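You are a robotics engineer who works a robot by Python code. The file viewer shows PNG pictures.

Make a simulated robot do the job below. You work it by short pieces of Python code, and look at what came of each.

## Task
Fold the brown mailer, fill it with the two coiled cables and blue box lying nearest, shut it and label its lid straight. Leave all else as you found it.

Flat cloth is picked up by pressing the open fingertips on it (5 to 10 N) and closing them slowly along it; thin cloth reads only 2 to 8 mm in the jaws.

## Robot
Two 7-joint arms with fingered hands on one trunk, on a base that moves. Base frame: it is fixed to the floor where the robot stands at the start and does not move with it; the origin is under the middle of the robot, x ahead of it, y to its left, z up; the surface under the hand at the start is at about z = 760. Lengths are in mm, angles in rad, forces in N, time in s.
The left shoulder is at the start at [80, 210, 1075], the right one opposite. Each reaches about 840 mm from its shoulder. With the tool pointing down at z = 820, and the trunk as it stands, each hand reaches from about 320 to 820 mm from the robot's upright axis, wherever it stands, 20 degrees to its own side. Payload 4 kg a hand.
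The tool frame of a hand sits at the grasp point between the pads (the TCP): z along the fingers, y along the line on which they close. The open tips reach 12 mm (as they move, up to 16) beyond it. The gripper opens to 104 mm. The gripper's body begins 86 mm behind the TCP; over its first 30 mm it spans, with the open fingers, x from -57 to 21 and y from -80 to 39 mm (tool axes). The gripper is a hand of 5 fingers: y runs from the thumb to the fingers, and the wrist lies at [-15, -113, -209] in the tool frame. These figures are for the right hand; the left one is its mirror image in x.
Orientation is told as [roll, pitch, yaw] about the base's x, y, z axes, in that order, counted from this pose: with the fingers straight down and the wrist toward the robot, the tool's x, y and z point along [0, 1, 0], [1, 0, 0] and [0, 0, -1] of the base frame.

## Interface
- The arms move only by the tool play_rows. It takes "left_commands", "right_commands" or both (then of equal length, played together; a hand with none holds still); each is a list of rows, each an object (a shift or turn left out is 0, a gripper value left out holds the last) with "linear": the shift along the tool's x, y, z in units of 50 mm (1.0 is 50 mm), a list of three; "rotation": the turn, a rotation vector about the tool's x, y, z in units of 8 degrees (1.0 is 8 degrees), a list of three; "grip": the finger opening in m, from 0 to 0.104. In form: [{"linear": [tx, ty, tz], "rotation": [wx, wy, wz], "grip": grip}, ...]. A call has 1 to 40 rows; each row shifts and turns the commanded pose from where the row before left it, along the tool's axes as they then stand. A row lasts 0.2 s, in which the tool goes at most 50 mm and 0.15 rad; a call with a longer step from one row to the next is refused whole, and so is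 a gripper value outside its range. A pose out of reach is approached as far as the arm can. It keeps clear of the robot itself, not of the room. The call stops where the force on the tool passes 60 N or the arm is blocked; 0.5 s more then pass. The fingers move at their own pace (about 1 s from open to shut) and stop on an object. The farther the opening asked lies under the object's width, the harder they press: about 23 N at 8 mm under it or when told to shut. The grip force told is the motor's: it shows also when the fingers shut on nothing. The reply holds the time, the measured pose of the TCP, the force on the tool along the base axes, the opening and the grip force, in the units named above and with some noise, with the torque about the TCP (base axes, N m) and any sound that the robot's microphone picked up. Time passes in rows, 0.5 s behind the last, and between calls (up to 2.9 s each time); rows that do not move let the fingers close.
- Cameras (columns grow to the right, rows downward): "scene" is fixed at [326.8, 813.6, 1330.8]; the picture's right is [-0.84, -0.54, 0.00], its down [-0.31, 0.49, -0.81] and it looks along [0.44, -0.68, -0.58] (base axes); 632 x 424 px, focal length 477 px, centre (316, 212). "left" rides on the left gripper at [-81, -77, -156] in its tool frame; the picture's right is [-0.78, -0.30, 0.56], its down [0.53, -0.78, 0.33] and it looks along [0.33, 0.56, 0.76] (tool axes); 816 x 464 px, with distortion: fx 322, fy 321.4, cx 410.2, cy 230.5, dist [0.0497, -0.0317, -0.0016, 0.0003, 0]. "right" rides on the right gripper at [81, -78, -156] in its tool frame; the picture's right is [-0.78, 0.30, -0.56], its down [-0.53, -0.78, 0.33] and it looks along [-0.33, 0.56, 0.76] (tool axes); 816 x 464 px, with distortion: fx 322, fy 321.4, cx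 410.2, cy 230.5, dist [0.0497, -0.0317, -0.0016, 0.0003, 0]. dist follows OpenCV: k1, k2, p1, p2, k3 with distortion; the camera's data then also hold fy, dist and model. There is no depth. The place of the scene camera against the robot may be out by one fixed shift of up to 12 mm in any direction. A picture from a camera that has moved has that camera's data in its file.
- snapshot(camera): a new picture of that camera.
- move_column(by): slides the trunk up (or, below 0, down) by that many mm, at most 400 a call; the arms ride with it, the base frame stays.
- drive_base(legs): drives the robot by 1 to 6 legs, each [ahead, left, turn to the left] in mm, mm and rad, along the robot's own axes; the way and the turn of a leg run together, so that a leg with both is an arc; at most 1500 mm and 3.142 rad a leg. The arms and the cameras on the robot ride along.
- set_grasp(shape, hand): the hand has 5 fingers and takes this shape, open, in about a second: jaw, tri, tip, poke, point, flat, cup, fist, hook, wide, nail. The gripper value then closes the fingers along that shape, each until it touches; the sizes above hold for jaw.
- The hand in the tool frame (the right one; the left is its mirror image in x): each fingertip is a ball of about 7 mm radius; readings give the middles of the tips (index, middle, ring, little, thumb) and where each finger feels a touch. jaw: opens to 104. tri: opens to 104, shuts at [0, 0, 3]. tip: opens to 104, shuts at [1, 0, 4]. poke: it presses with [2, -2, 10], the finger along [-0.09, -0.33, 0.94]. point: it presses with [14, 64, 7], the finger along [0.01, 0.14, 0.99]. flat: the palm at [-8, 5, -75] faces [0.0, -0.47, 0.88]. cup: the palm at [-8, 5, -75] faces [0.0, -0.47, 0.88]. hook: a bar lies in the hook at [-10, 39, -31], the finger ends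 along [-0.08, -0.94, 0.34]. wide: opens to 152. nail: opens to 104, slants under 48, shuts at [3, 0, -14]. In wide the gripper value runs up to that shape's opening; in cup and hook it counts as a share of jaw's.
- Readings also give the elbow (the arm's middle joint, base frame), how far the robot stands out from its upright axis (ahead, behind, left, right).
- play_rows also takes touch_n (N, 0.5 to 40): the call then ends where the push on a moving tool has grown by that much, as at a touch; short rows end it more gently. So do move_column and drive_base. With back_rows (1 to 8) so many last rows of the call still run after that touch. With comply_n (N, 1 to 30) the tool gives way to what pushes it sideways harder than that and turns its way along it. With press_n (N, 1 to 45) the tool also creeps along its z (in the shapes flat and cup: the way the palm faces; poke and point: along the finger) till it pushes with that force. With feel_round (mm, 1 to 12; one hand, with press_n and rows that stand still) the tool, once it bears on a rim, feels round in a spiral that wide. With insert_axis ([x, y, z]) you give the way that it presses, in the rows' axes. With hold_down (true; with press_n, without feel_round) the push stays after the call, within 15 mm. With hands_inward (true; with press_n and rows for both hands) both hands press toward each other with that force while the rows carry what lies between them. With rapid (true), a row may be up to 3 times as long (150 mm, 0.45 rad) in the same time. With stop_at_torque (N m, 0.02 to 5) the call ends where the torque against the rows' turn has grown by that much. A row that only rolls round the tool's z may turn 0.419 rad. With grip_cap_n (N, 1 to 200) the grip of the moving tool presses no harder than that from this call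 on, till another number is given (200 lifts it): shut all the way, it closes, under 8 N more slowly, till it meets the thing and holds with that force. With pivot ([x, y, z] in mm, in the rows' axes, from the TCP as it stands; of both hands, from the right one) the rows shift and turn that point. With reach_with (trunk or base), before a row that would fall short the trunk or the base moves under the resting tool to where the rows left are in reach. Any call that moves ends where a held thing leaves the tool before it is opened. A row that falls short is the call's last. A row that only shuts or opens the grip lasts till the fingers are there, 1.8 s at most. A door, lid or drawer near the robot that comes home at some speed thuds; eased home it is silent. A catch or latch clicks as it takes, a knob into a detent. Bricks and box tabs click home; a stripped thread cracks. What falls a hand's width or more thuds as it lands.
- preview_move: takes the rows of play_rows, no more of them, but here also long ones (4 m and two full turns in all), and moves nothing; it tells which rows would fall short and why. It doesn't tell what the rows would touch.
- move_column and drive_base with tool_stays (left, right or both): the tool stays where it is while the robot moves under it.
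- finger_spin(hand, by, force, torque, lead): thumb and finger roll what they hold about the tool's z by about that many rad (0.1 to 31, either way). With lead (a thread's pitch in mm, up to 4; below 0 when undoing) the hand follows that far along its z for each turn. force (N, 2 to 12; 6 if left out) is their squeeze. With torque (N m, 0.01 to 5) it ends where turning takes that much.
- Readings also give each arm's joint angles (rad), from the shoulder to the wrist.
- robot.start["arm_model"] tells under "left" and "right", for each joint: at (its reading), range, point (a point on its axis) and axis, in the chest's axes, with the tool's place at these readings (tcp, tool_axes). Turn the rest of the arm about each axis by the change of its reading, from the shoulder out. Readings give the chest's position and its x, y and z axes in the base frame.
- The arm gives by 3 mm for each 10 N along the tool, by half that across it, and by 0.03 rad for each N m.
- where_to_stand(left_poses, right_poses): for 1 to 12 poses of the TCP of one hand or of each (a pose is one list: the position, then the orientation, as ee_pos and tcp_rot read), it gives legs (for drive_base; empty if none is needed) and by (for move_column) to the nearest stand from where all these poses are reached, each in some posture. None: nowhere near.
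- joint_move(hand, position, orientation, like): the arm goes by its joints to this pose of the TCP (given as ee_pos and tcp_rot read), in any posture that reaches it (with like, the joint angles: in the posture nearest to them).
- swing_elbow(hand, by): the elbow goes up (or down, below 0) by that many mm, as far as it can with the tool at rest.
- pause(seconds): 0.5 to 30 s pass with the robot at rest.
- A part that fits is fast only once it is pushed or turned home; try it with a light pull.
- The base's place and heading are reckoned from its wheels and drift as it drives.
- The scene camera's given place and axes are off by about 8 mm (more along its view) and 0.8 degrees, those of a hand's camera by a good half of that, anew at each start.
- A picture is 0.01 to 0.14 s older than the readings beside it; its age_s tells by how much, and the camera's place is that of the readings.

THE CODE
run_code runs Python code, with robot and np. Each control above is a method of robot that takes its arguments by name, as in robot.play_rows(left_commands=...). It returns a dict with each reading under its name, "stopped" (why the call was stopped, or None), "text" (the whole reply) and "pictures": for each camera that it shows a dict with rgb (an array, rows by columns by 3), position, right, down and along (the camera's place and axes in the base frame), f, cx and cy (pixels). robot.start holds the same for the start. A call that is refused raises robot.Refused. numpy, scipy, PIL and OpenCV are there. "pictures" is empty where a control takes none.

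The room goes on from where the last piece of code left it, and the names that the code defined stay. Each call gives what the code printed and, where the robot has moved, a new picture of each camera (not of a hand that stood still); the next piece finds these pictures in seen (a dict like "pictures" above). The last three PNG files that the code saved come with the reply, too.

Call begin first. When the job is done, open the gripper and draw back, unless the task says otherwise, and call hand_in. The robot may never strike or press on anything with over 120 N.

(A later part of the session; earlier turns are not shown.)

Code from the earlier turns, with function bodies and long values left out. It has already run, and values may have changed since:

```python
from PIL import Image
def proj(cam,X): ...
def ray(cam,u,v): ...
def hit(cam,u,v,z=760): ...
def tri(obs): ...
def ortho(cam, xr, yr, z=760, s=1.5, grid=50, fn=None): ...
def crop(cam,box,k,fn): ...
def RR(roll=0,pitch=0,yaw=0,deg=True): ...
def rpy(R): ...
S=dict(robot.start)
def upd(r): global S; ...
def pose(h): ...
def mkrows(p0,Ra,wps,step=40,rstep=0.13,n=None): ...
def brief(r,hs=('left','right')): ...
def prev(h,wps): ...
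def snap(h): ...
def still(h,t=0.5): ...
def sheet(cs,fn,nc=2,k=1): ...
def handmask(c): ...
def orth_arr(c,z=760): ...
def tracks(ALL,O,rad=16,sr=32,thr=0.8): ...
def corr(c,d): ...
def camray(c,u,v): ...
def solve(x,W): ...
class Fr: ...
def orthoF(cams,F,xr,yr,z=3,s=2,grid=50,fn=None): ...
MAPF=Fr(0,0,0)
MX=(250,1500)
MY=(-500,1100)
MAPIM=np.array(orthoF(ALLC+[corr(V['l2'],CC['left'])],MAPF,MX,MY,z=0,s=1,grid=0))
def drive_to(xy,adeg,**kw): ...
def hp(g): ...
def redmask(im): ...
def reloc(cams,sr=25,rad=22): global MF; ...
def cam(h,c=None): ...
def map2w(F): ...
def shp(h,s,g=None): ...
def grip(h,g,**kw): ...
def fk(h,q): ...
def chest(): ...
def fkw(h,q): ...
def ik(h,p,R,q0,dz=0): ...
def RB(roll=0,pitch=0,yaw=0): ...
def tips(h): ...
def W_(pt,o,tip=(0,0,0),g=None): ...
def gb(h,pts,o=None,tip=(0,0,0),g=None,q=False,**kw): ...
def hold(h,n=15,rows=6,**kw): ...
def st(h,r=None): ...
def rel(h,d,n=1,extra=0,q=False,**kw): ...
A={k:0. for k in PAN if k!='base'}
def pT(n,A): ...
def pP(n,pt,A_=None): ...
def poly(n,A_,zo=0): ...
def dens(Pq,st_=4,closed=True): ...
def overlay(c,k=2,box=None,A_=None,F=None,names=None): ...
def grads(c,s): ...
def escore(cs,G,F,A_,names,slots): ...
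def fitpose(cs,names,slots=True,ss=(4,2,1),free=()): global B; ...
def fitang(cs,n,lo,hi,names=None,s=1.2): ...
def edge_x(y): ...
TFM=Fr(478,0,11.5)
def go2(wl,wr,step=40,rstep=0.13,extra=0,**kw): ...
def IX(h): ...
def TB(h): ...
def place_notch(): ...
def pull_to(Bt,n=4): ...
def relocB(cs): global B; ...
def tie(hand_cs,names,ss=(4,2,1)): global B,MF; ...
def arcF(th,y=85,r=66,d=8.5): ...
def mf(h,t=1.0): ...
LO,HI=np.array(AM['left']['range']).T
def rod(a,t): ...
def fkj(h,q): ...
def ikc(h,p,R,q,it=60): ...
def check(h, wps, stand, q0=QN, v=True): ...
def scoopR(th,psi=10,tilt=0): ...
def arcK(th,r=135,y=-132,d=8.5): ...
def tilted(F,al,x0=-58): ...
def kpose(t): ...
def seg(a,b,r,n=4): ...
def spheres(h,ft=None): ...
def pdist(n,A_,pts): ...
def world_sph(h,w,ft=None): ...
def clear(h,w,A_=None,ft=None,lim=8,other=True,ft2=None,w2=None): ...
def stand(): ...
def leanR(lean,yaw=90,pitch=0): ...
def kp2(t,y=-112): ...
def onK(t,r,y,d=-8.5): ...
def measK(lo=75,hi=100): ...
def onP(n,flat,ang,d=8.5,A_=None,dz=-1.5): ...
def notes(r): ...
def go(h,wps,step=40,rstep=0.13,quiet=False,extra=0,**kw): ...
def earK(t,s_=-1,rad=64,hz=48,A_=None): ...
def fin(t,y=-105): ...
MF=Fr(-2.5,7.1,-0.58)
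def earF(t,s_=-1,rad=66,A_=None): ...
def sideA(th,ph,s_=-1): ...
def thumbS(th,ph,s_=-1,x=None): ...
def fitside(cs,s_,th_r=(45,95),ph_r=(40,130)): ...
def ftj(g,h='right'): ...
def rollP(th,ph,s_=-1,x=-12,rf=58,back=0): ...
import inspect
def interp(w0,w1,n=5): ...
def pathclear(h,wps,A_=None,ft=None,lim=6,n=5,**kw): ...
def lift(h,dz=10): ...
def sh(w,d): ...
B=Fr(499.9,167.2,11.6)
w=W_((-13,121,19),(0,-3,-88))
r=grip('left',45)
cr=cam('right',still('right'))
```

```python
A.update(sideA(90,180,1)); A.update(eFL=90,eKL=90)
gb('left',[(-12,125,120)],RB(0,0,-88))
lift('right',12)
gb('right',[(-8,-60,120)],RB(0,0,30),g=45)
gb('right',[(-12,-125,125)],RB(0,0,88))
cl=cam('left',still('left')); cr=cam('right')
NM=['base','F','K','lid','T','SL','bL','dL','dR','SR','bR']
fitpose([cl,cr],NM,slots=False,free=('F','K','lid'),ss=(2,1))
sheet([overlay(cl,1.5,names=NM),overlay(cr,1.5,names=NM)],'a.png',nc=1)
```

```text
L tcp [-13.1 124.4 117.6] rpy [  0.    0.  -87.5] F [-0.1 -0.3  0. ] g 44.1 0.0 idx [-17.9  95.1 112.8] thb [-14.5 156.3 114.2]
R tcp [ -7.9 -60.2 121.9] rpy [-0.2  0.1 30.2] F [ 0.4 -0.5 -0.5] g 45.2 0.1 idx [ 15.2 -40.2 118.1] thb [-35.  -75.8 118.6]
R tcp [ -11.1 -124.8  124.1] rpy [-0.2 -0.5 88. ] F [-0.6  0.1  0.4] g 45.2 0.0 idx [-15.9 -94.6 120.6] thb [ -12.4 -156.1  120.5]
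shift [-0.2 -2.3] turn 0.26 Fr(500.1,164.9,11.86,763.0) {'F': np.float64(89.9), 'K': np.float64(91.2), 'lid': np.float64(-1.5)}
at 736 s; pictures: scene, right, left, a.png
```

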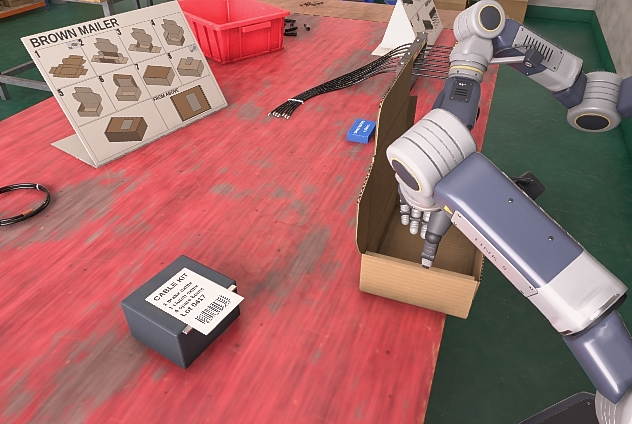

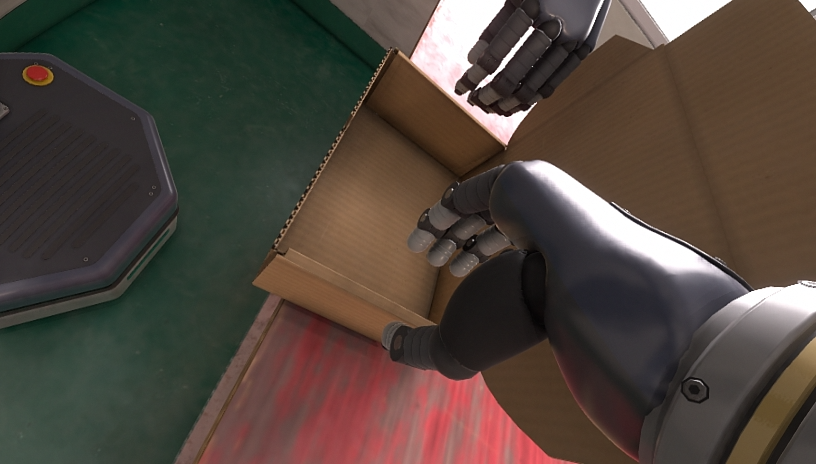

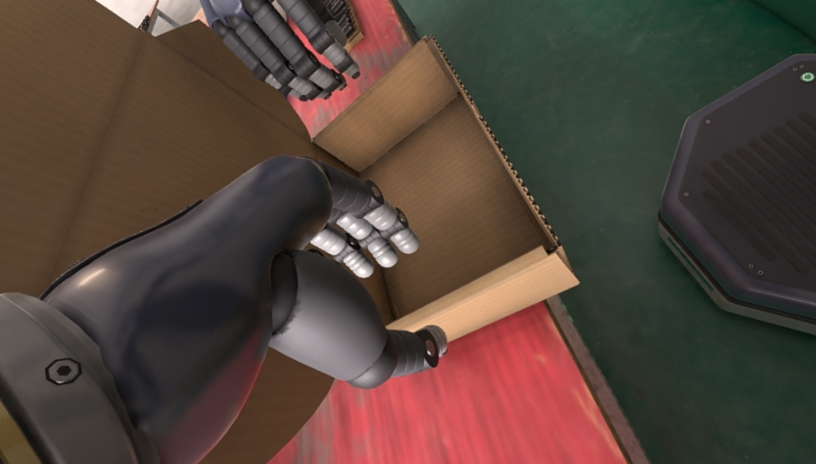

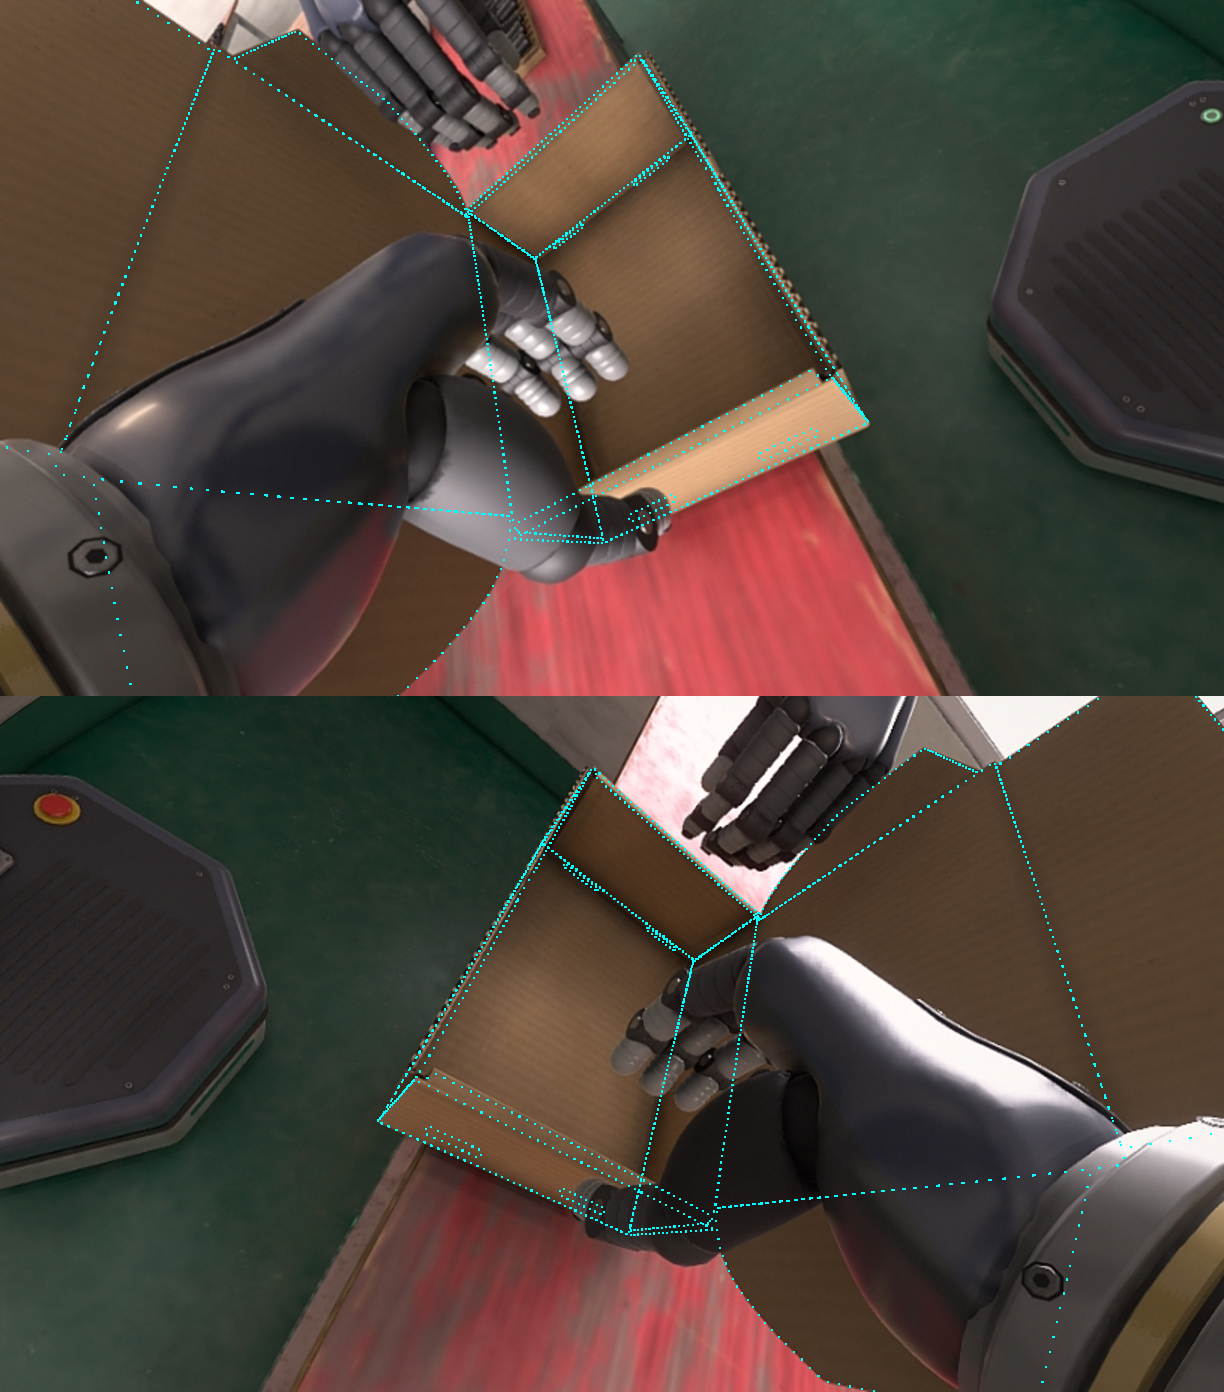

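```python
B=Fr(500.0,166.0,11.75)
wl=lambda x,z,g:W_((x,125,z),(0,0,-88),g=g); wr=lambda x,z,g:W_((x,-125,z),(0,0,88),g=g)
print(robot.preview_move(left_commands=mkrows(*pose('left'),[wl(-12,55,45),wl(38,55,45)],n=[3,3]),right_commands=mkrows(*pose('right'),[wr(-12,55,45),wr(38,55,45)],n=[3,3]))['text'])
go2([wl(-12,55,45)],[wr(-12,55,45)],step=20)
r=upd(robot.play_rows(left_commands=[{'grip':0.008}],right_commands=[{'grip':0.008}],grip_cap_n=8)); st('left',r); st('right',r)
go2([wl(38,56,None)],[wr(38,56,None)],step=8)
r=upd(robot.play_rows(left_commands=[{'grip':0.045}],right_commands=[{'grip':0.045}],grip_cap_n=200))
go2([wl(25,130,45)],[wr(25,130,45)],step=25)
o=B.w([50,0,0]); B=Fr(o[0],o[1],B.a)
cl=cam('left',still('left')); cr=cam('right')
fitpose([cl,cr],NM,slots=False,free=('F','K','lid'),ss=(3,2,1))
sheet([overlay(cl,1.5,names=NM),overlay(cr,1.5,names=NM)],'a.png',nc=1)
```

```text
every row is in reach
left fingertips at the last pose, as now bent (base frame): [[512.0, 266.0, 814.0], [528.0, 270.0, 814.0], [545.0, 273.0, 818.0], [560.0, 275.0, 830.0], [503.0, 326.0, 815.0]]
right fingertips at the last pose, as now bent (base frame): [[551.0, 80.0, 814.0], [568.0, 82.0, 814.0], [584.0, 86.0, 817.0], [598.0, 90.0, 830.0], [567.0, 21.0, 815.0]]
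L tcp [-12.5 124.6  56.7] rpy [  0.    0.1 -87.6] F [-0.4  0.7  0.8] g 44.1 0.1 idx [-17.4  95.3  51.9] thb [-13.8 156.5  53.3]
R tcp [ -13.  -125.6   54.9] rpy [ 0.3 -0.2 88.2] F [ 0.8 -0.8 -0.5] g 45.2 0.1 idx [-17.9 -95.4  51.3] thb [ -14.2 -156.8   51.5]
L tcp [-12.7 124.3  56.7] rpy [  0.1   0.1 -88. ] F [ 0.1 -0.  -1.2] g 9.4 5.5 idx [-18.3 115.2  53.7] thb [-13.6 135.   54.1]
  > left_mean force: [0.23, -0.09, 0.15]
  > left_touch: [[-6.0, 4.4, 2.8], [11.4, 4.0, 2.7], [28.2, 4.9, 1.5], [43.0, 6.1, -11.7], [-0.7, -5.9, 2.9]]
R tcp [ -13.1 -125.3   54.9] rpy [ 0.3 -0.2 88.3] F [1.1 0.5 0.8] g 9.5 5.9 idx [ -19.6 -115.    50.9] thb [ -13.5 -136.1   53.2]
  > right_mean force: [0.0, -0.01, 0.03]
  > right_touch: [[5.6, 4.7, 3.7], [-11.0, 5.3, 4.3], [-27.3, 6.1, 0.2], [-43.0, 5.6, -11.8], [0.9, -5.2, 2.2]]
L tcp [ 35.1 124.2  54.6] rpy [ -0.2   0.1 -88. ] F [-1.2 -1.3  1.9] g 7.2 1.2 idx [ 29.6 114.8  50.9] thb [ 35.3 136.9  51.4]
  > left_touch: [[-6.1, 3.0, 4.2], -, [27.5, 3.7, -0.6], [43.7, 4.0, -12.4], [-0.5, -6.0, 3.2]]
R tcp [  38.1 -124.3   57.3] rpy [ 0.1  0.2 88. ] F [ 0.5  1.4 -0.1] g 9.6 3.4 idx [  32.5 -113.5   53.1] thb [  37.7 -136.    56.2]
  > right_touch: [[5.6, 4.7, 3.6], [-10.8, 4.4, 3.7], [-27.5, 5.4, 0.7], [-42.0, 6.1, -11.4], [0.7, -5.1, 1.3]]
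L tcp [ 25.6 125.3 130.4] rpy [  0.1   0.1 -87.8] F [-1.2  0.1 -0.4] g 44.8 0.1 idx [ 20.4  95.1 126.3] thb [ 25.  155.8 127.1]
R tcp [  24.7 -125.9  129.1] rpy [-0.   0.3 87.8] F [ 0.6 -0.9  0.1] g 44.7 0.1 idx [ 19.3 -96.5 124.6] thb [  23.1 -156.2  127. ]
shift [-1.5 -0.4] turn 0.12 Fr(547.6,175.5,11.87,763.0) {'F': np.float64(84.8), 'K': np.float64(90.0), 'lid': np.float64(0.3)}
at 745 s; pictures: scene, right, left, a.png
```

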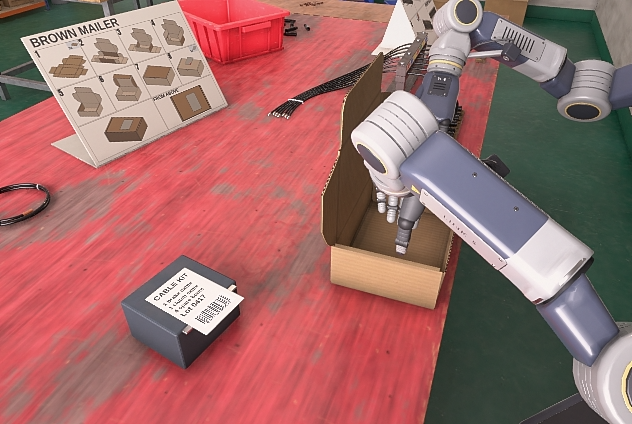

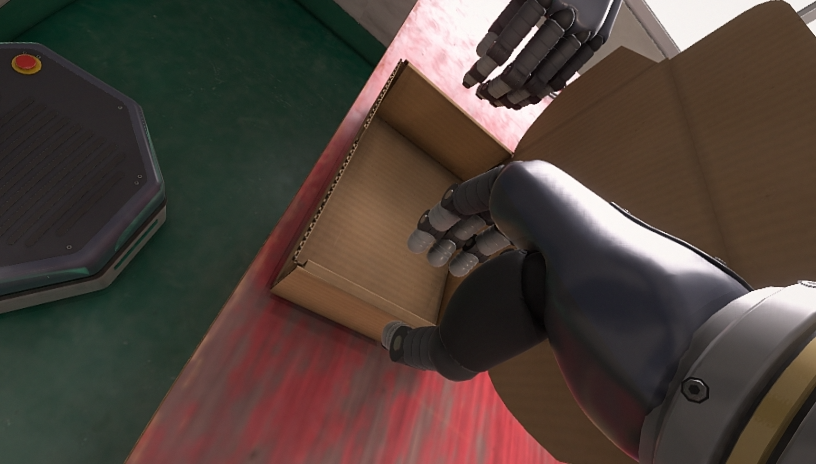

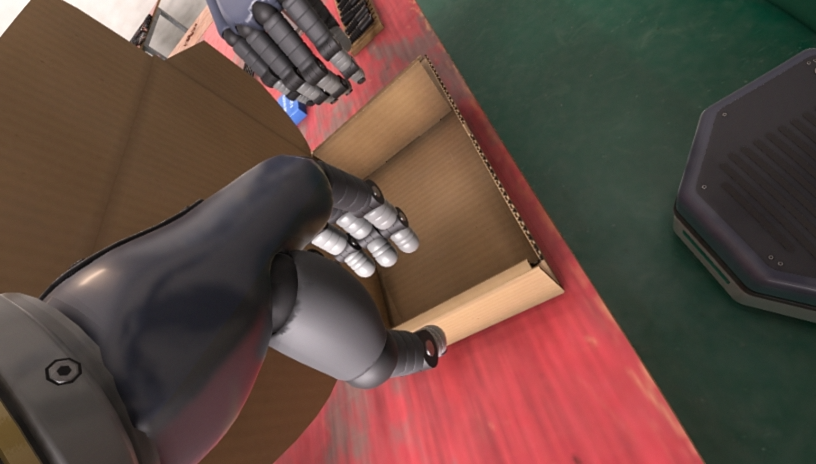

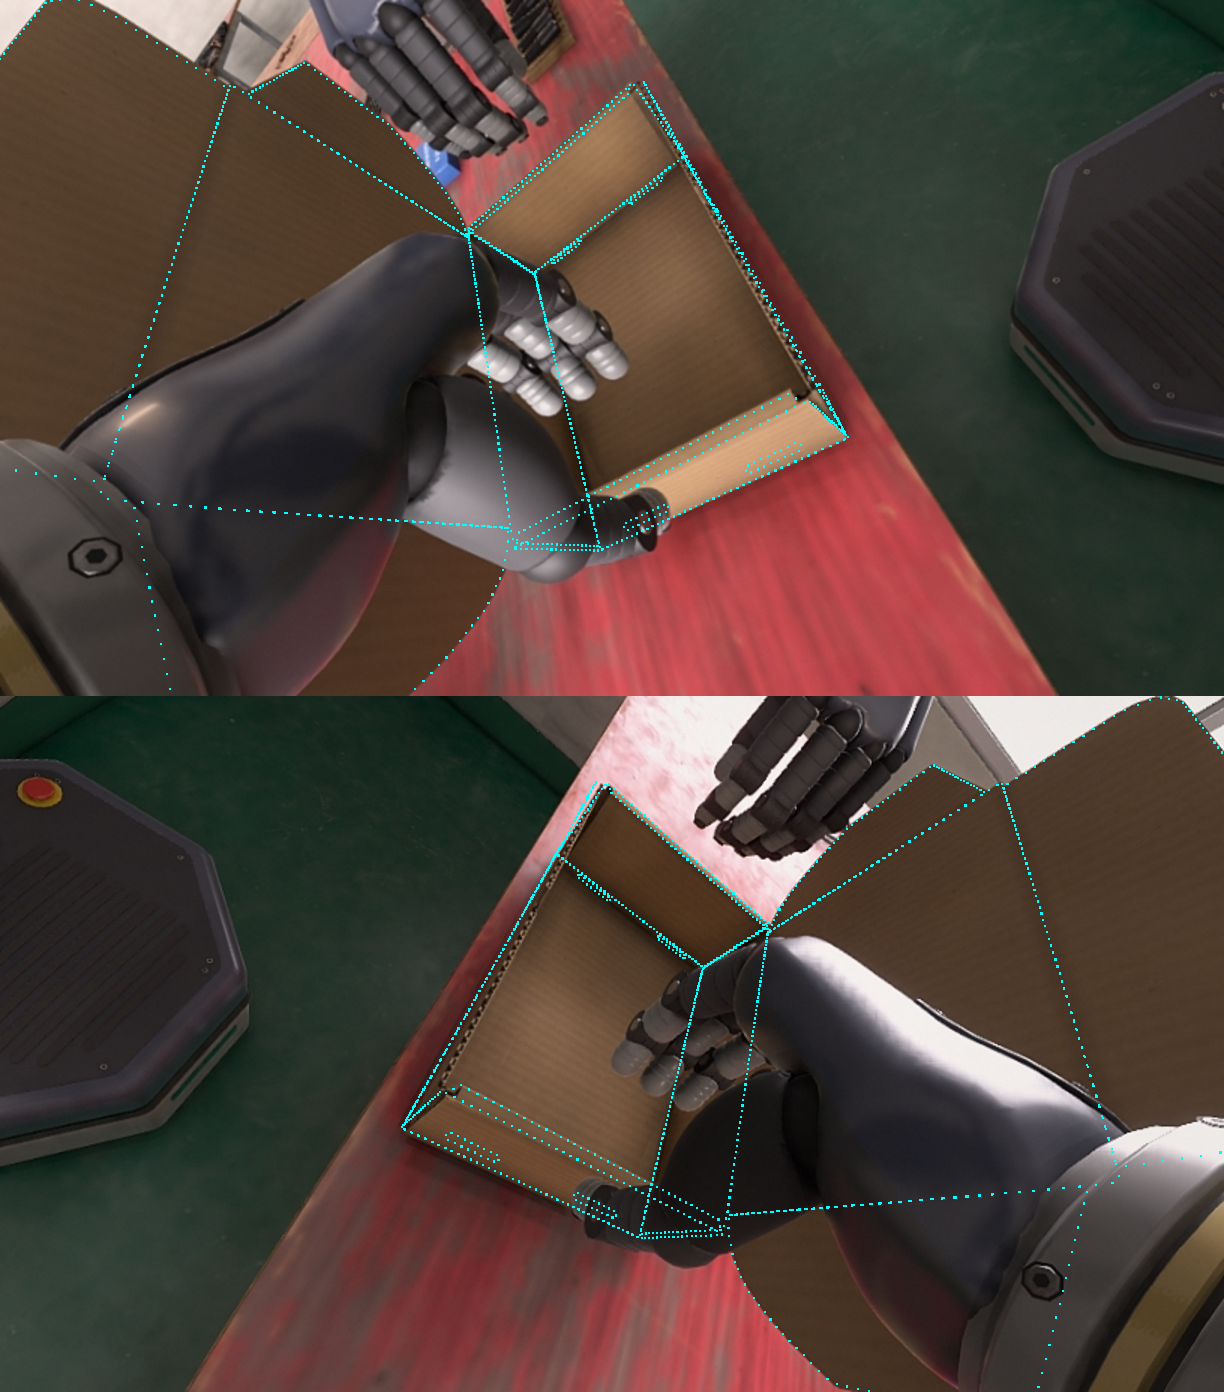

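```python
A.update(F=88,K=89.5,lid=0.5)
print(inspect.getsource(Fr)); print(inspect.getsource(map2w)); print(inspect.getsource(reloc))
def RF():
    x,y,h=S['robot x, y, heading']; return Fr(x,y,np.degrees(h))
def WF(F,pt,o,tip=(0,0,0),g=None):
    R=F.R@RR(*o); return (F.w(pt)-R@np.array(tip,float),R,g)
tie([cl,cr],['base','F','K','lid','T','SL','bL','dL','SR','bR'],ss=(2,1)) if False else None
go2([WF(RF(),(470,200,200),(0,0,-60))],[WF(RF(),(470,-200,200),(0,0,60))])
MAPIM.save('a.png') if hasattr(MAPIM,'save') else Image.fromarray(MAPIM).save('a.png')
print(MX,MY,MAPF)
```

```text
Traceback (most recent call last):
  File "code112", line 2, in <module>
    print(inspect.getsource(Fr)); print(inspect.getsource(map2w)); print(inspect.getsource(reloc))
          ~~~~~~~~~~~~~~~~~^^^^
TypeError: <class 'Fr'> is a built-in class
at 745 s; pictures: none, as the robot has not moved
```

```python
def RF():
    x,y,h=S['robot x, y, heading']; return Fr(x,y,np.degrees(h))
def WF(F,pt,o,tip=(0,0,0),g=None):
    R=F.R@RR(*o); return (F.w(pt)-R@np.array(tip,float),R,g)
go2([WF(RF(),(470,200,200),(0,0,-60))],[WF(RF(),(470,-200,200),(0,0,60))])
MAPIM.save('a.png') if hasattr(MAPIM,'save') else Image.fromarray(MAPIM).save('a.png')
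print(MX,MY,MAPF)
```

```text
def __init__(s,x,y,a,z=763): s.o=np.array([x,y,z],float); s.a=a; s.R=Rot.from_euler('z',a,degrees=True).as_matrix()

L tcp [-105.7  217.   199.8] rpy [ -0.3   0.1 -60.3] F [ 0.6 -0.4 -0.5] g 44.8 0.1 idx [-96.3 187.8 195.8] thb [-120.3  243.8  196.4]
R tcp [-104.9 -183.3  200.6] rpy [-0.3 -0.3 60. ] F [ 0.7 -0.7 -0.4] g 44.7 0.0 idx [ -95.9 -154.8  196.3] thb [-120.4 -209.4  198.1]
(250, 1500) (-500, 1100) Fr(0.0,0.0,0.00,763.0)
at 747 s; pictures: scene, right, left, a.png
```

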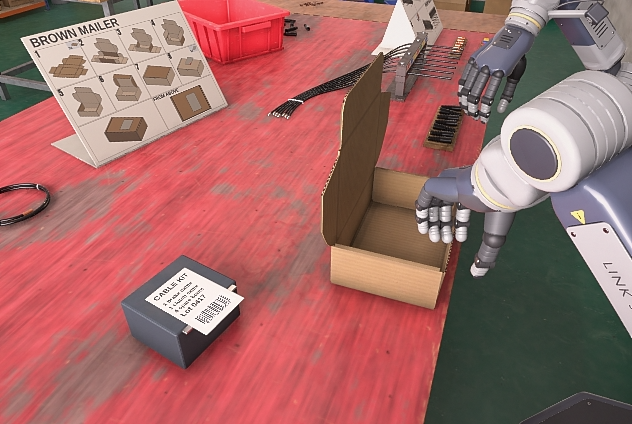

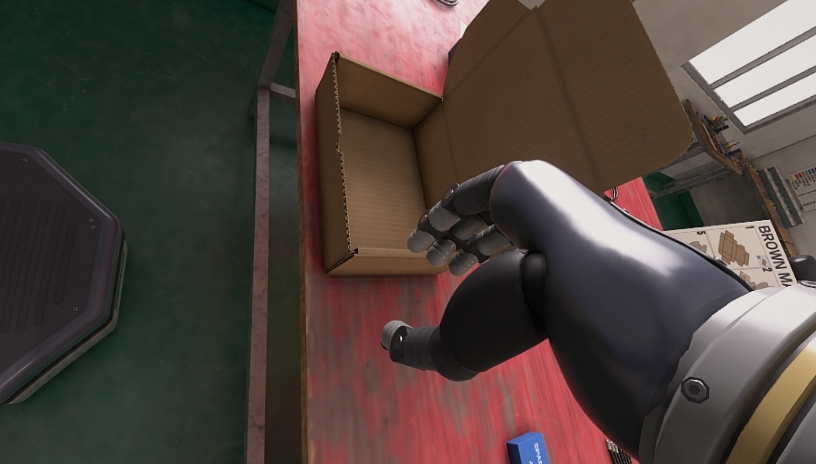

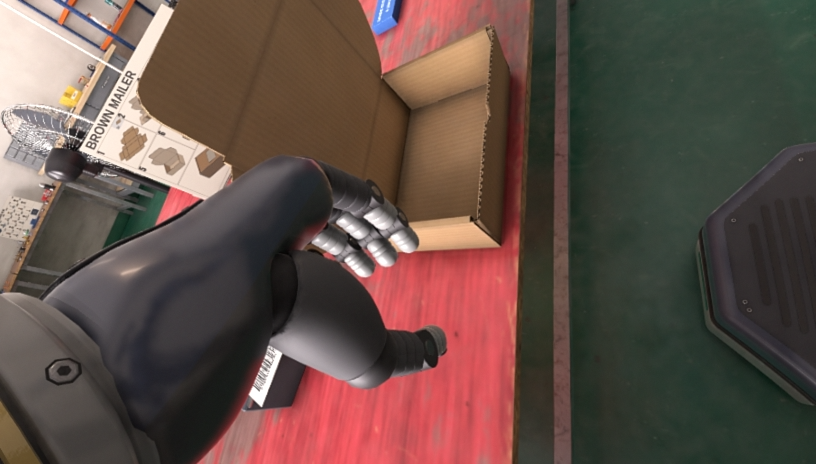

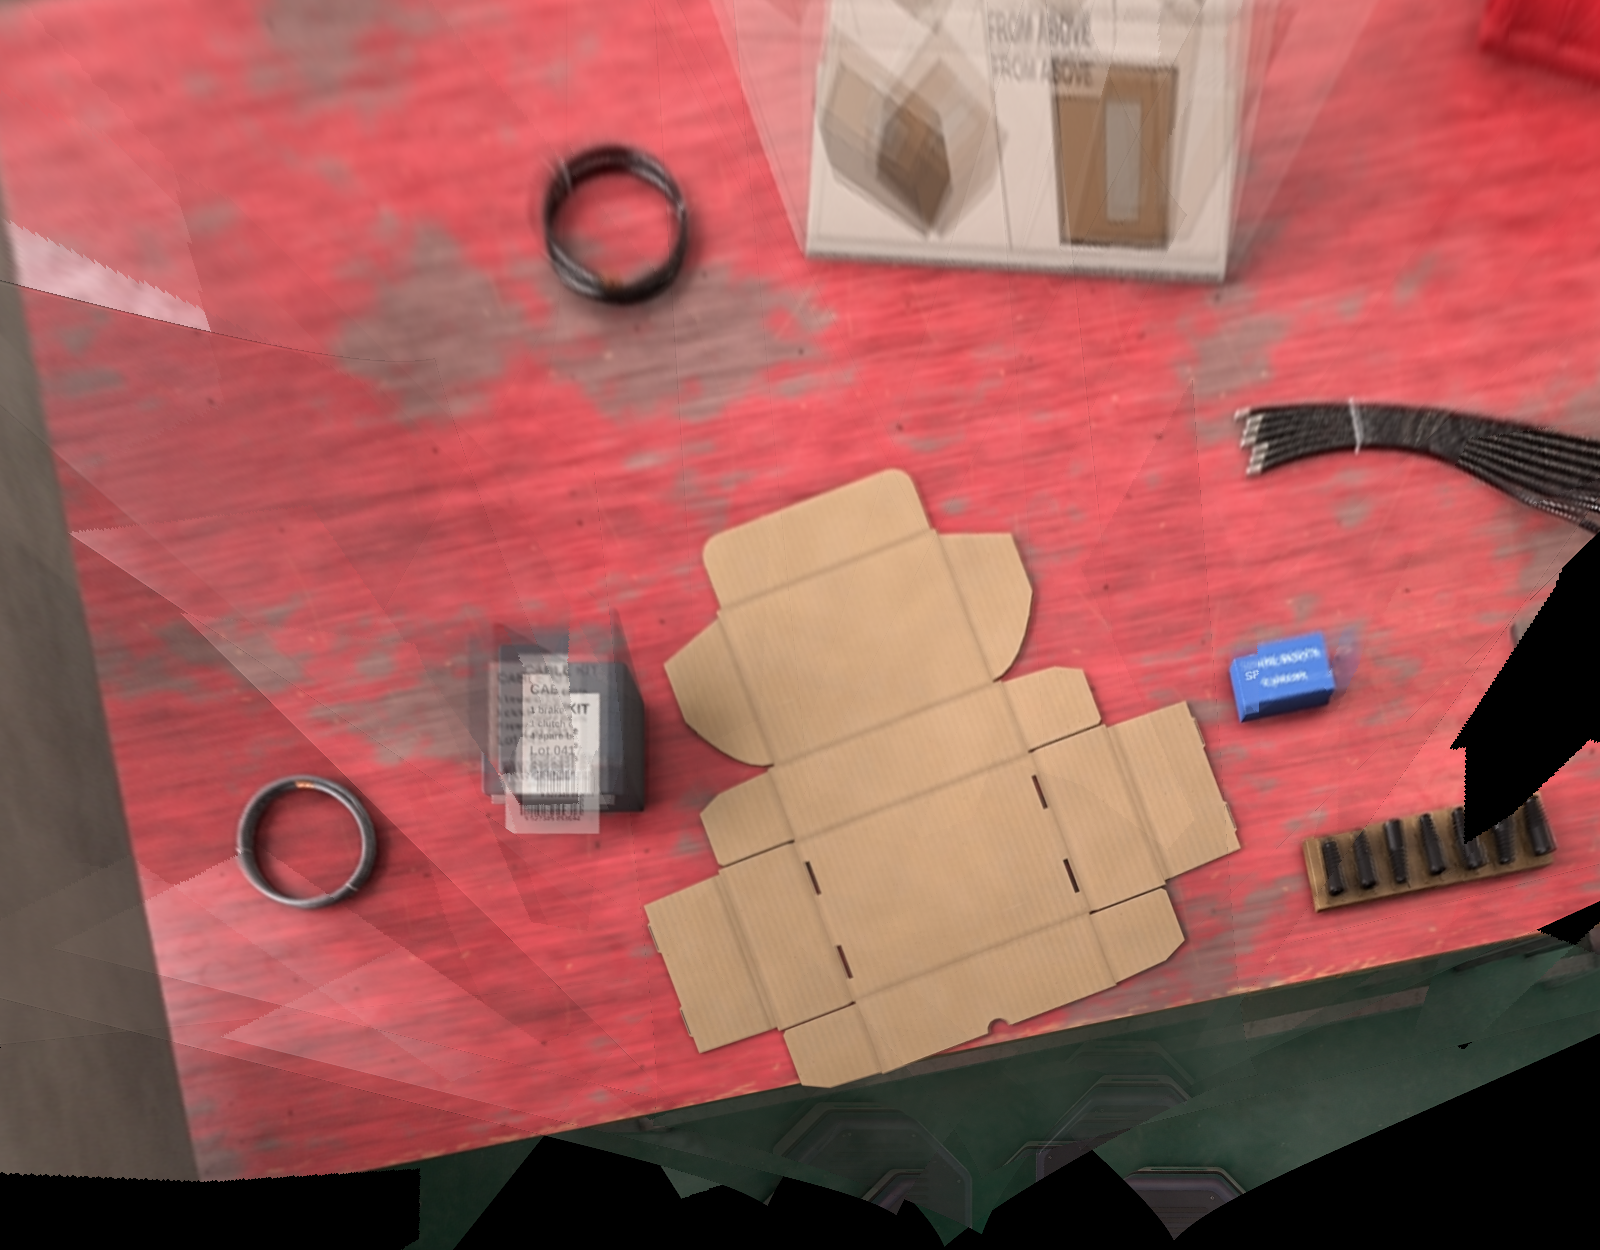

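```python
PANO=[]
def look(ol,orr,pl=(480,260,560),pr=(480,-260,560)):
    wl=WF(RF(),pl,ol); wr=WF(RF(),pr,orr)
    a=prev('left',[wl]) ; b=prev('right',[wr])
    if 'every row' in a['text'] and 'every row' in b['text']:
        go2([wl],[wr]); cl=cam('left',still('left')); cr=cam('right'); PANO.extend([cl,cr]); return cl,cr
import io,contextlib
def quiet(f,*a,**k):
    with contextlib.redirect_stdout(io.StringIO()): return f(*a,**k)
print(RF().l(B.w([84.5,0,313])))
v1=look((0,-25,-20),(0,-25,20),(470,260,480),(470,-260,480))
v2=look((0,-30,25),(0,-30,-25),(450,330,500),(450,-330,500))
for c in PANO: print(c['position'].round(),c['along'].round(2))
sheet(PANO,'a.png',nc=2)
```

```text
[658.94933476 -16.44445022 313.        ]
every row is in reach
left fingertips at the last pose, as now bent (base frame): [[417.0, 416.0, 1252.0], [420.0, 433.0, 1252.0], [420.0, 449.0, 1255.0], [419.0, 465.0, 1267.0], [363.0, 430.0, 1227.0]]
every row is in reach
right fingertips at the last pose, as now bent (base frame): [[517.0, -66.0, 1250.0], [526.0, -80.0, 1250.0], [534.0, -94.0, 1253.0], [539.0, -109.0, 1265.0], [475.0, -99.0, 1226.0]]
L tcp [-102.3  276.2  480. ] rpy [ -0.2 -25.  -20.2] F [ 0.1 -0.3  0.8] g 44.8 0.0 idx [-77.3 260.3 489.1] thb [-126.7  285.8  464. ]
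R tcp [-102.9 -245.   478.9] rpy [  0.2 -24.8  20. ] F [ 0.5  0.2 -0.6] g 44.7 0.1 idx [ -78.4 -229.2  487.2] thb [-128.  -253.8  464.1]
left hand would fall short: row 7 (row 7: the arm would meet the robot's body; short by 10.0 mm and 0.105 rad; another posture of the arm reaches the last pose; with reach_with the robot looks for a place from which the rows are in reach)
left fingertips at the last pose, as now bent (base frame): [[381.0, 501.0, 1274.0], [370.0, 515.0, 1274.0], [359.0, 526.0, 1278.0], [346.0, 536.0, 1289.0], [335.0, 474.0, 1244.0]]
right hand would fall short: row 7 (row 7: the arm would meet the robot's body; short by 5.0 mm and 0.052 rad; another posture of the arm reaches the last pose; with reach_with the robot looks for a place from which the rows are in reach)
right fingertips at the last pose, as now bent (base frame): [[518.0, -158.0, 1272.0], [514.0, -174.0, 1272.0], [509.0, -190.0, 1275.0], [501.0, -203.0, 1287.0], [466.0, -152.0, 1243.0]]
[ 247.  366. 1347.] [ 0.87  0.22 -0.45]
[ 333.  -90. 1350.] [ 0.88  0.15 -0.46]
at 750 s; pictures: scene, right, left, a.png
```

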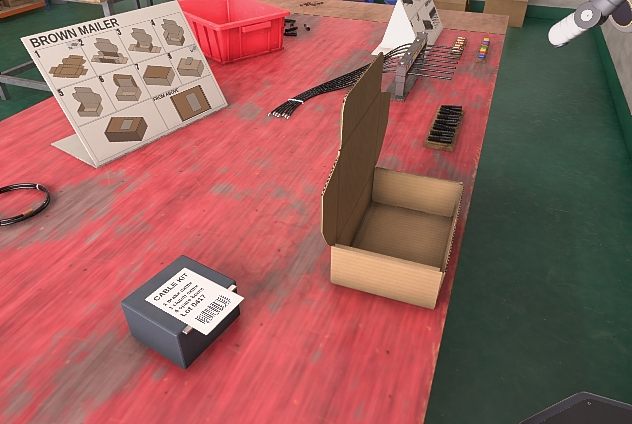

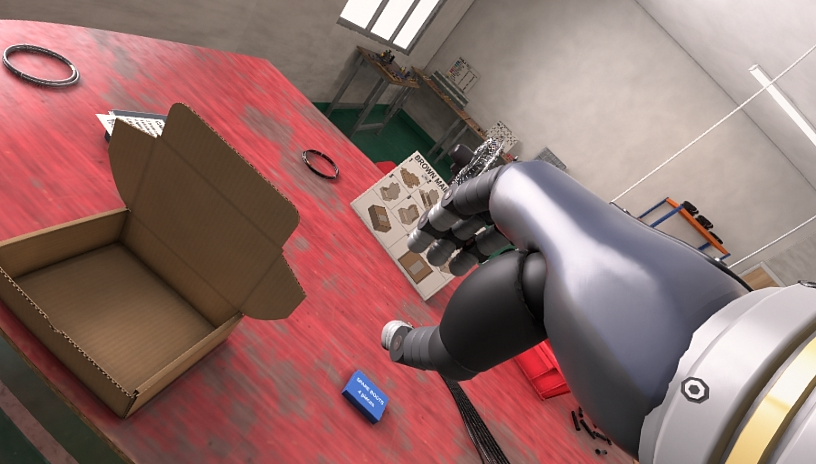

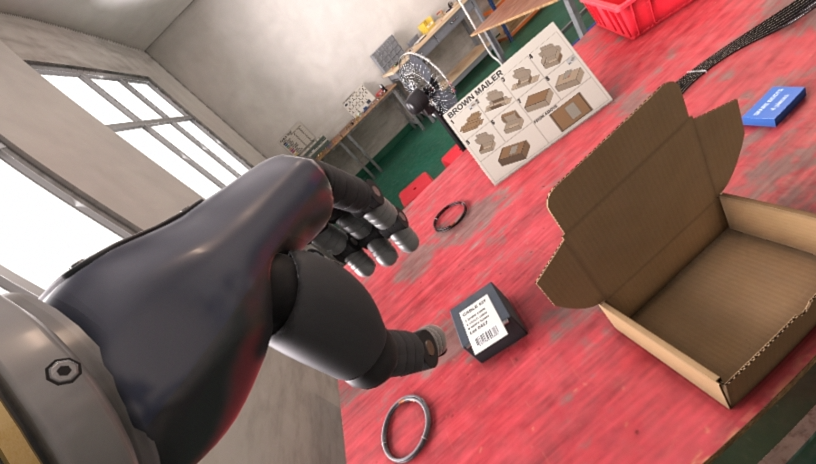

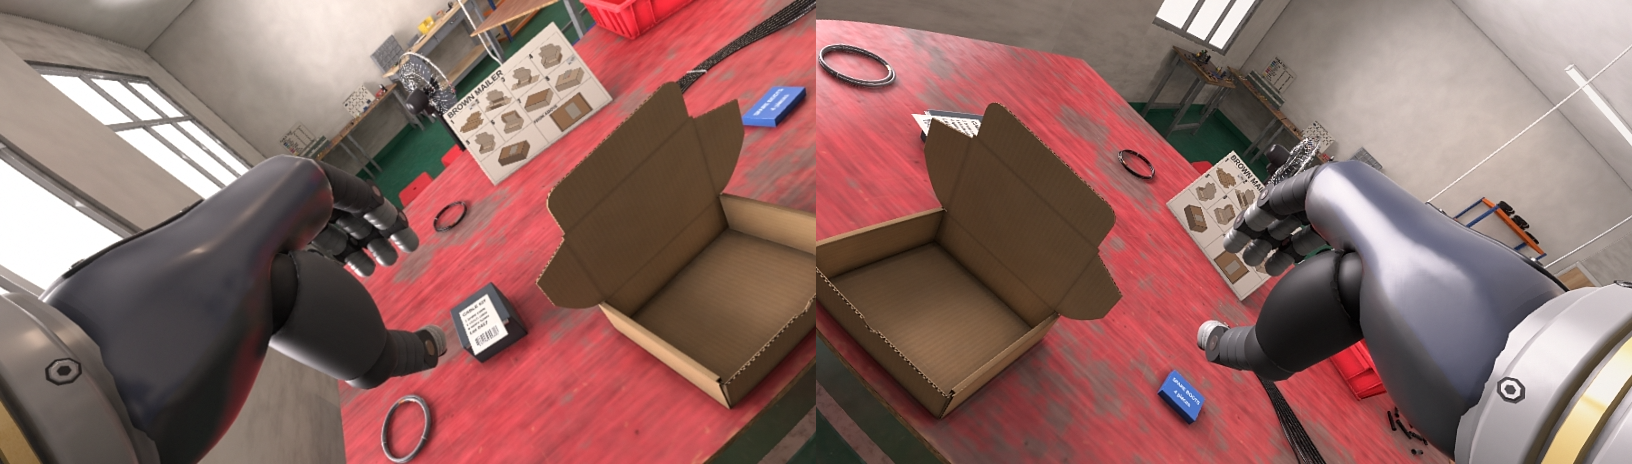

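```python
T_=map2w(TFM); print(T_)
BK=MF.w([1275,480,0]); print('black',T_.l(BK),'grey',T_.l(MF.w([665,790,0])),'blue',T_.l(MF.w([815,-178,0])),'robot',T_.l([*S['robot x, y, heading'][:2],0]))
for pit in (0,-30,-50):
    w=WF(T_,(815,320,12),(0,pit,0))
    for h in ('left','right'):
        r=robot.where_to_stand(**{h+'_poses':[list(w[0])+list(rpy(w[1]))]}); print(pit,h,r['text'] if r else r)
print(LO,HI)
```

```text
Fr(481.3,-1.7,11.91,763.0)
black [876.6965981  311.46761449   0.        ] grey [340.74658795 736.85871291   0.        ] blue [ 294.74713313 -241.61359132    0.        ] robot [-473.05870928  176.69276019 -763.        ]
0 left legs: None
by: None
0 right legs: None
by: None
-30 left legs: None
by: None
-30 right legs: None
by: None
-50 left legs: None
by: None
-50 right legs: None
by: None
[-1.8675  -1.15192 -2.56563  0.03491 -2.86234 -2.00713 -3.00197] [1.8675  2.16421 2.56563 2.56563 2.86234 2.00713 3.00197]
at 750 s; pictures: scene
```

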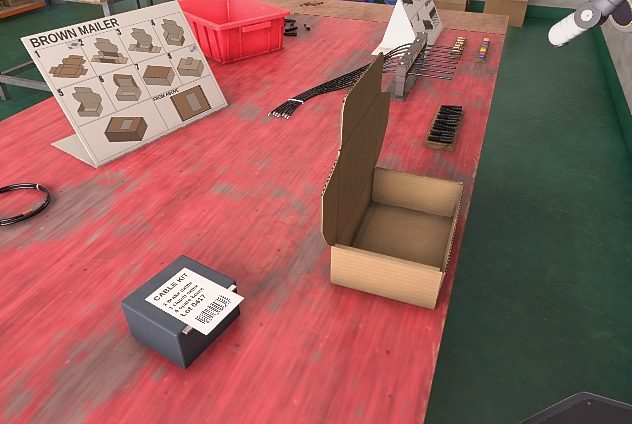

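```python
for x in (400,500,600,700,760):
  for pit in (0,-45):
    w=WF(T_,(x,320,12),(0,pit,0))
    r=robot.where_to_stand(left_poses=[list(w[0])+list(rpy(w[1]))]); 
    s=''
    if r.get('legs'):
        x0,y0,h0=S['robot x, y, heading']
        for a,b,c in r['legs']:
            x0+=a*np.cos(h0+c/2)-b*np.sin(h0+c/2); y0+=a*np.sin(h0+c/2)+b*np.cos(h0+c/2); h0+=c
        s=(T_.l([x0,y0,0])[:2].round(),round(np.degrees(h0)-T_.a))
    print(x,pit,r.get('legs'),r.get('by'),s)
sheet([overlay(PANO[0],2,names=['base'])],'a.png',nc=1)
print(S['stands out'])
```

```text
400 0 [[225.0, 0.0, 0.0]] 0.0 (array([-248.,  176.]), 0)
400 -45 [[150.0, 0.0, 0.0]] -100.0 (array([-323.,  177.]), 0)
500 0 [[225.0, 0.0, 0.0], [0.0, 0.0, -0.524]] 0.0 (array([-248.,  176.]), -30)
500 -45 [[225.0, 0.0, 0.0]] -100.0 (array([-248.,  176.]), 0)
600 0 [[225.0, 75.0, 0.0], [0.0, 0.0, -1.047]] -100.0 (array([-248.,  251.]), -60)
600 -45 [[225.0, 0.0, 0.0], [0.0, 0.0, -0.524]] -100.0 (array([-248.,  176.]), -30)
700 0 None None 
700 -45 [[225.0, 75.0, 0.0], [0.0, 0.0, -1.047]] -300.0 (array([-248.,  251.]), -60)
760 0 None None 
760 -45 [[225.0, 75.0, 0.0], [0.0, 0.0, -1.047]] -300.0 (array([-248.,  251.]), -60)
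[524.0, 270.0, 530.0, 534.0]
at 750 s; pictures: scene, a.png
```

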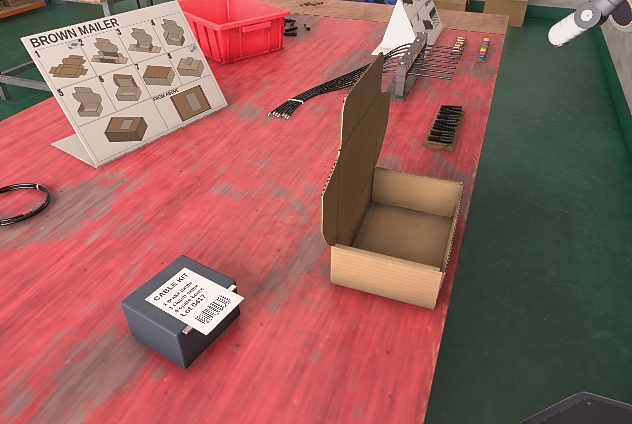

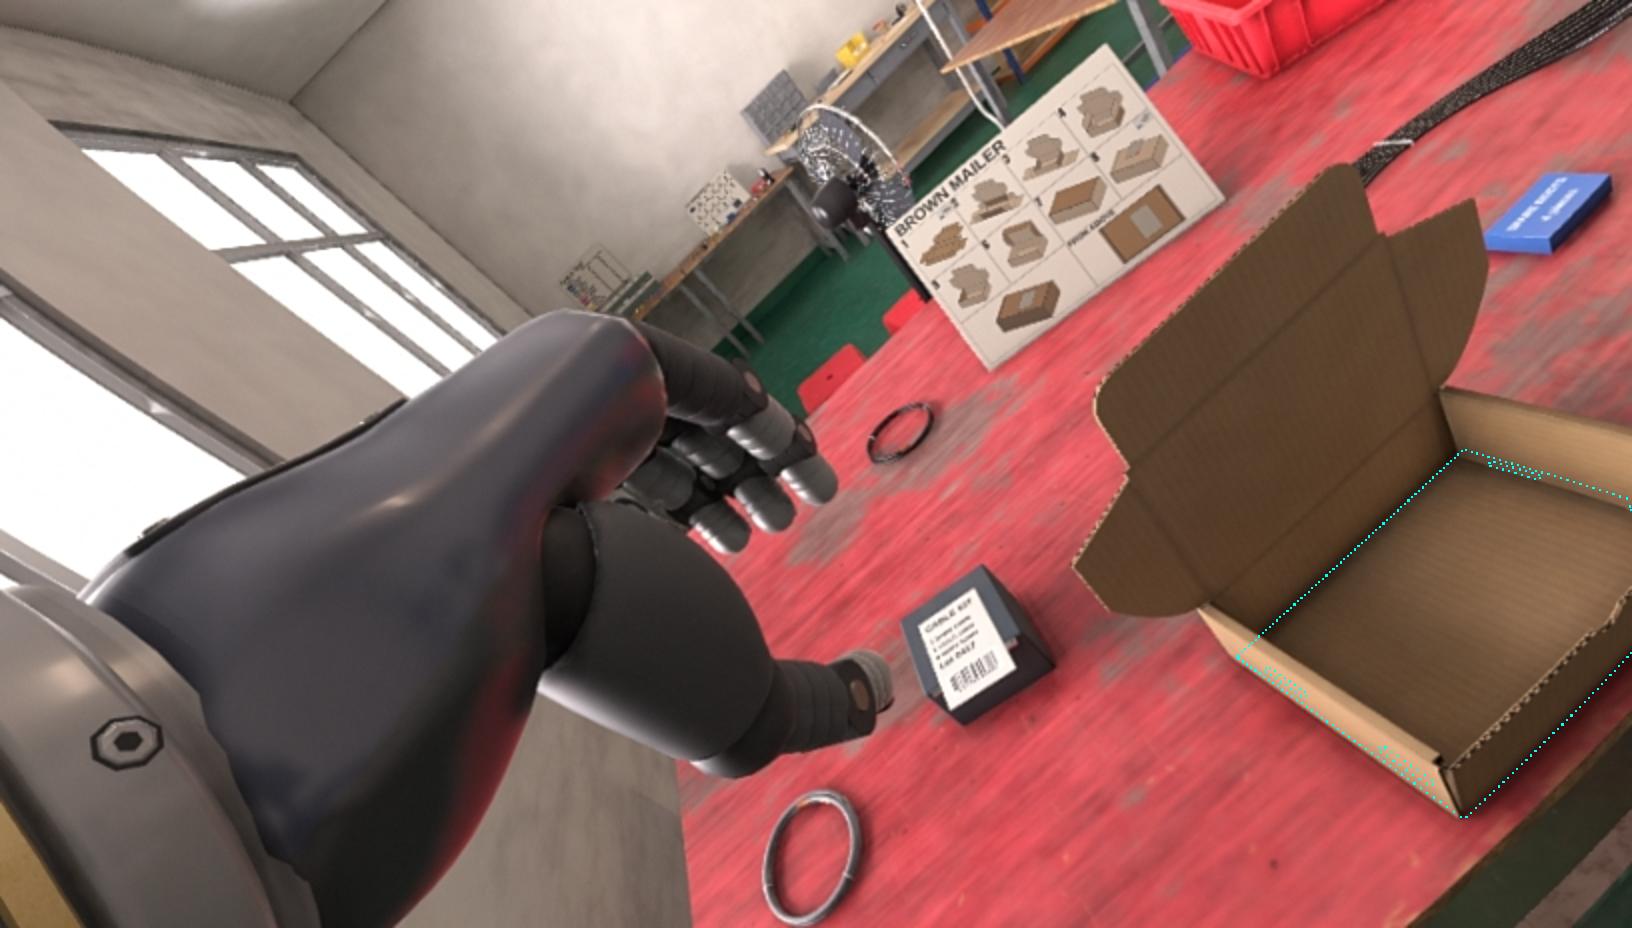

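```python
FL=[]
for pl,o in [((470,200,200),(0,0,60)),((400,260,150),(0,10,75)),((540,300,220),(0,15,80))]:
    wl=WF(RF(),pl,(o[0],o[1],-o[2])); wr=WF(RF(),(pl[0],-pl[1],pl[2]),o)
    a=quiet(prev,'left',[wl]); b=quiet(prev,'right',[wr])
    if 'every row' in a['text'] and 'every row' in b['text'] and not clear('left',wl,lim=15,other=False) and not clear('right',wr,lim=15,other=False):
        go2([wl],[wr]); FL+= [cam('left',still('left')),cam('right')]
    else: print('skip',pl,a['text'][:150],clear('left',wl,lim=15,other=False),clear('right',wr,lim=15,other=False))
sheet(FL,'a.png',nc=2)
for c in FL: print(T_.l(c['position']).round())
```

```text
L tcp [-104.5  216.5  198.2] rpy [  0.1  -0.2 -59.8] F [ 0.1  0.3 -0.7] g 44.8 0.1 idx [-94.8 187.4 194.3] thb [-119.3  243.1  194.7]
R tcp [-104.6 -183.4  197.7] rpy [-0.1  0.2 60. ] F [ 0.4 -0.3 -0.3] g 44.7 0.0 idx [ -95.7 -154.8  193.2] thb [-120.1 -209.5  195.5]
L tcp [-173.5  278.9  148.3] rpy [ -0.2   9.9 -75. ] F [-0.7  0.  -0.2] g 44.8 0.0 idx [-172.2  249.4  139.2] thb [-180.9  308.6  150.2]
R tcp [-174.8 -244.7  149.9] rpy [-0.   9.5 75. ] F [-0.6 -1.   0.6] g 44.7 0.1 idx [-173.8 -215.9  140.8] thb [-183.1 -274.   152.6]
L tcp [-32.8 313.4 220.5] rpy [ -0.1  15.4 -80. ] F [0.9 0.4 0.6] g 44.8 0.1 idx [-34.2 284.9 208.7] thb [-37.5 343.3 225.3]
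R tcp [ -32.7 -284.1  217.7] rpy [ 0.  15.1 80.3] F [-0.   0.8  0.6] g 44.7 0.1 idx [ -34.6 -256.4  205.8] thb [ -38.1 -313.6  223.4]
[-110.  401.  351.]
[-118.  -53.  354.]
[-162.  464.  311.]
[-168. -116.  319.]
[-16. 492. 384.]
[ -19. -147.  390.]
at 757 s; pictures: scene, right, left, a.png
```

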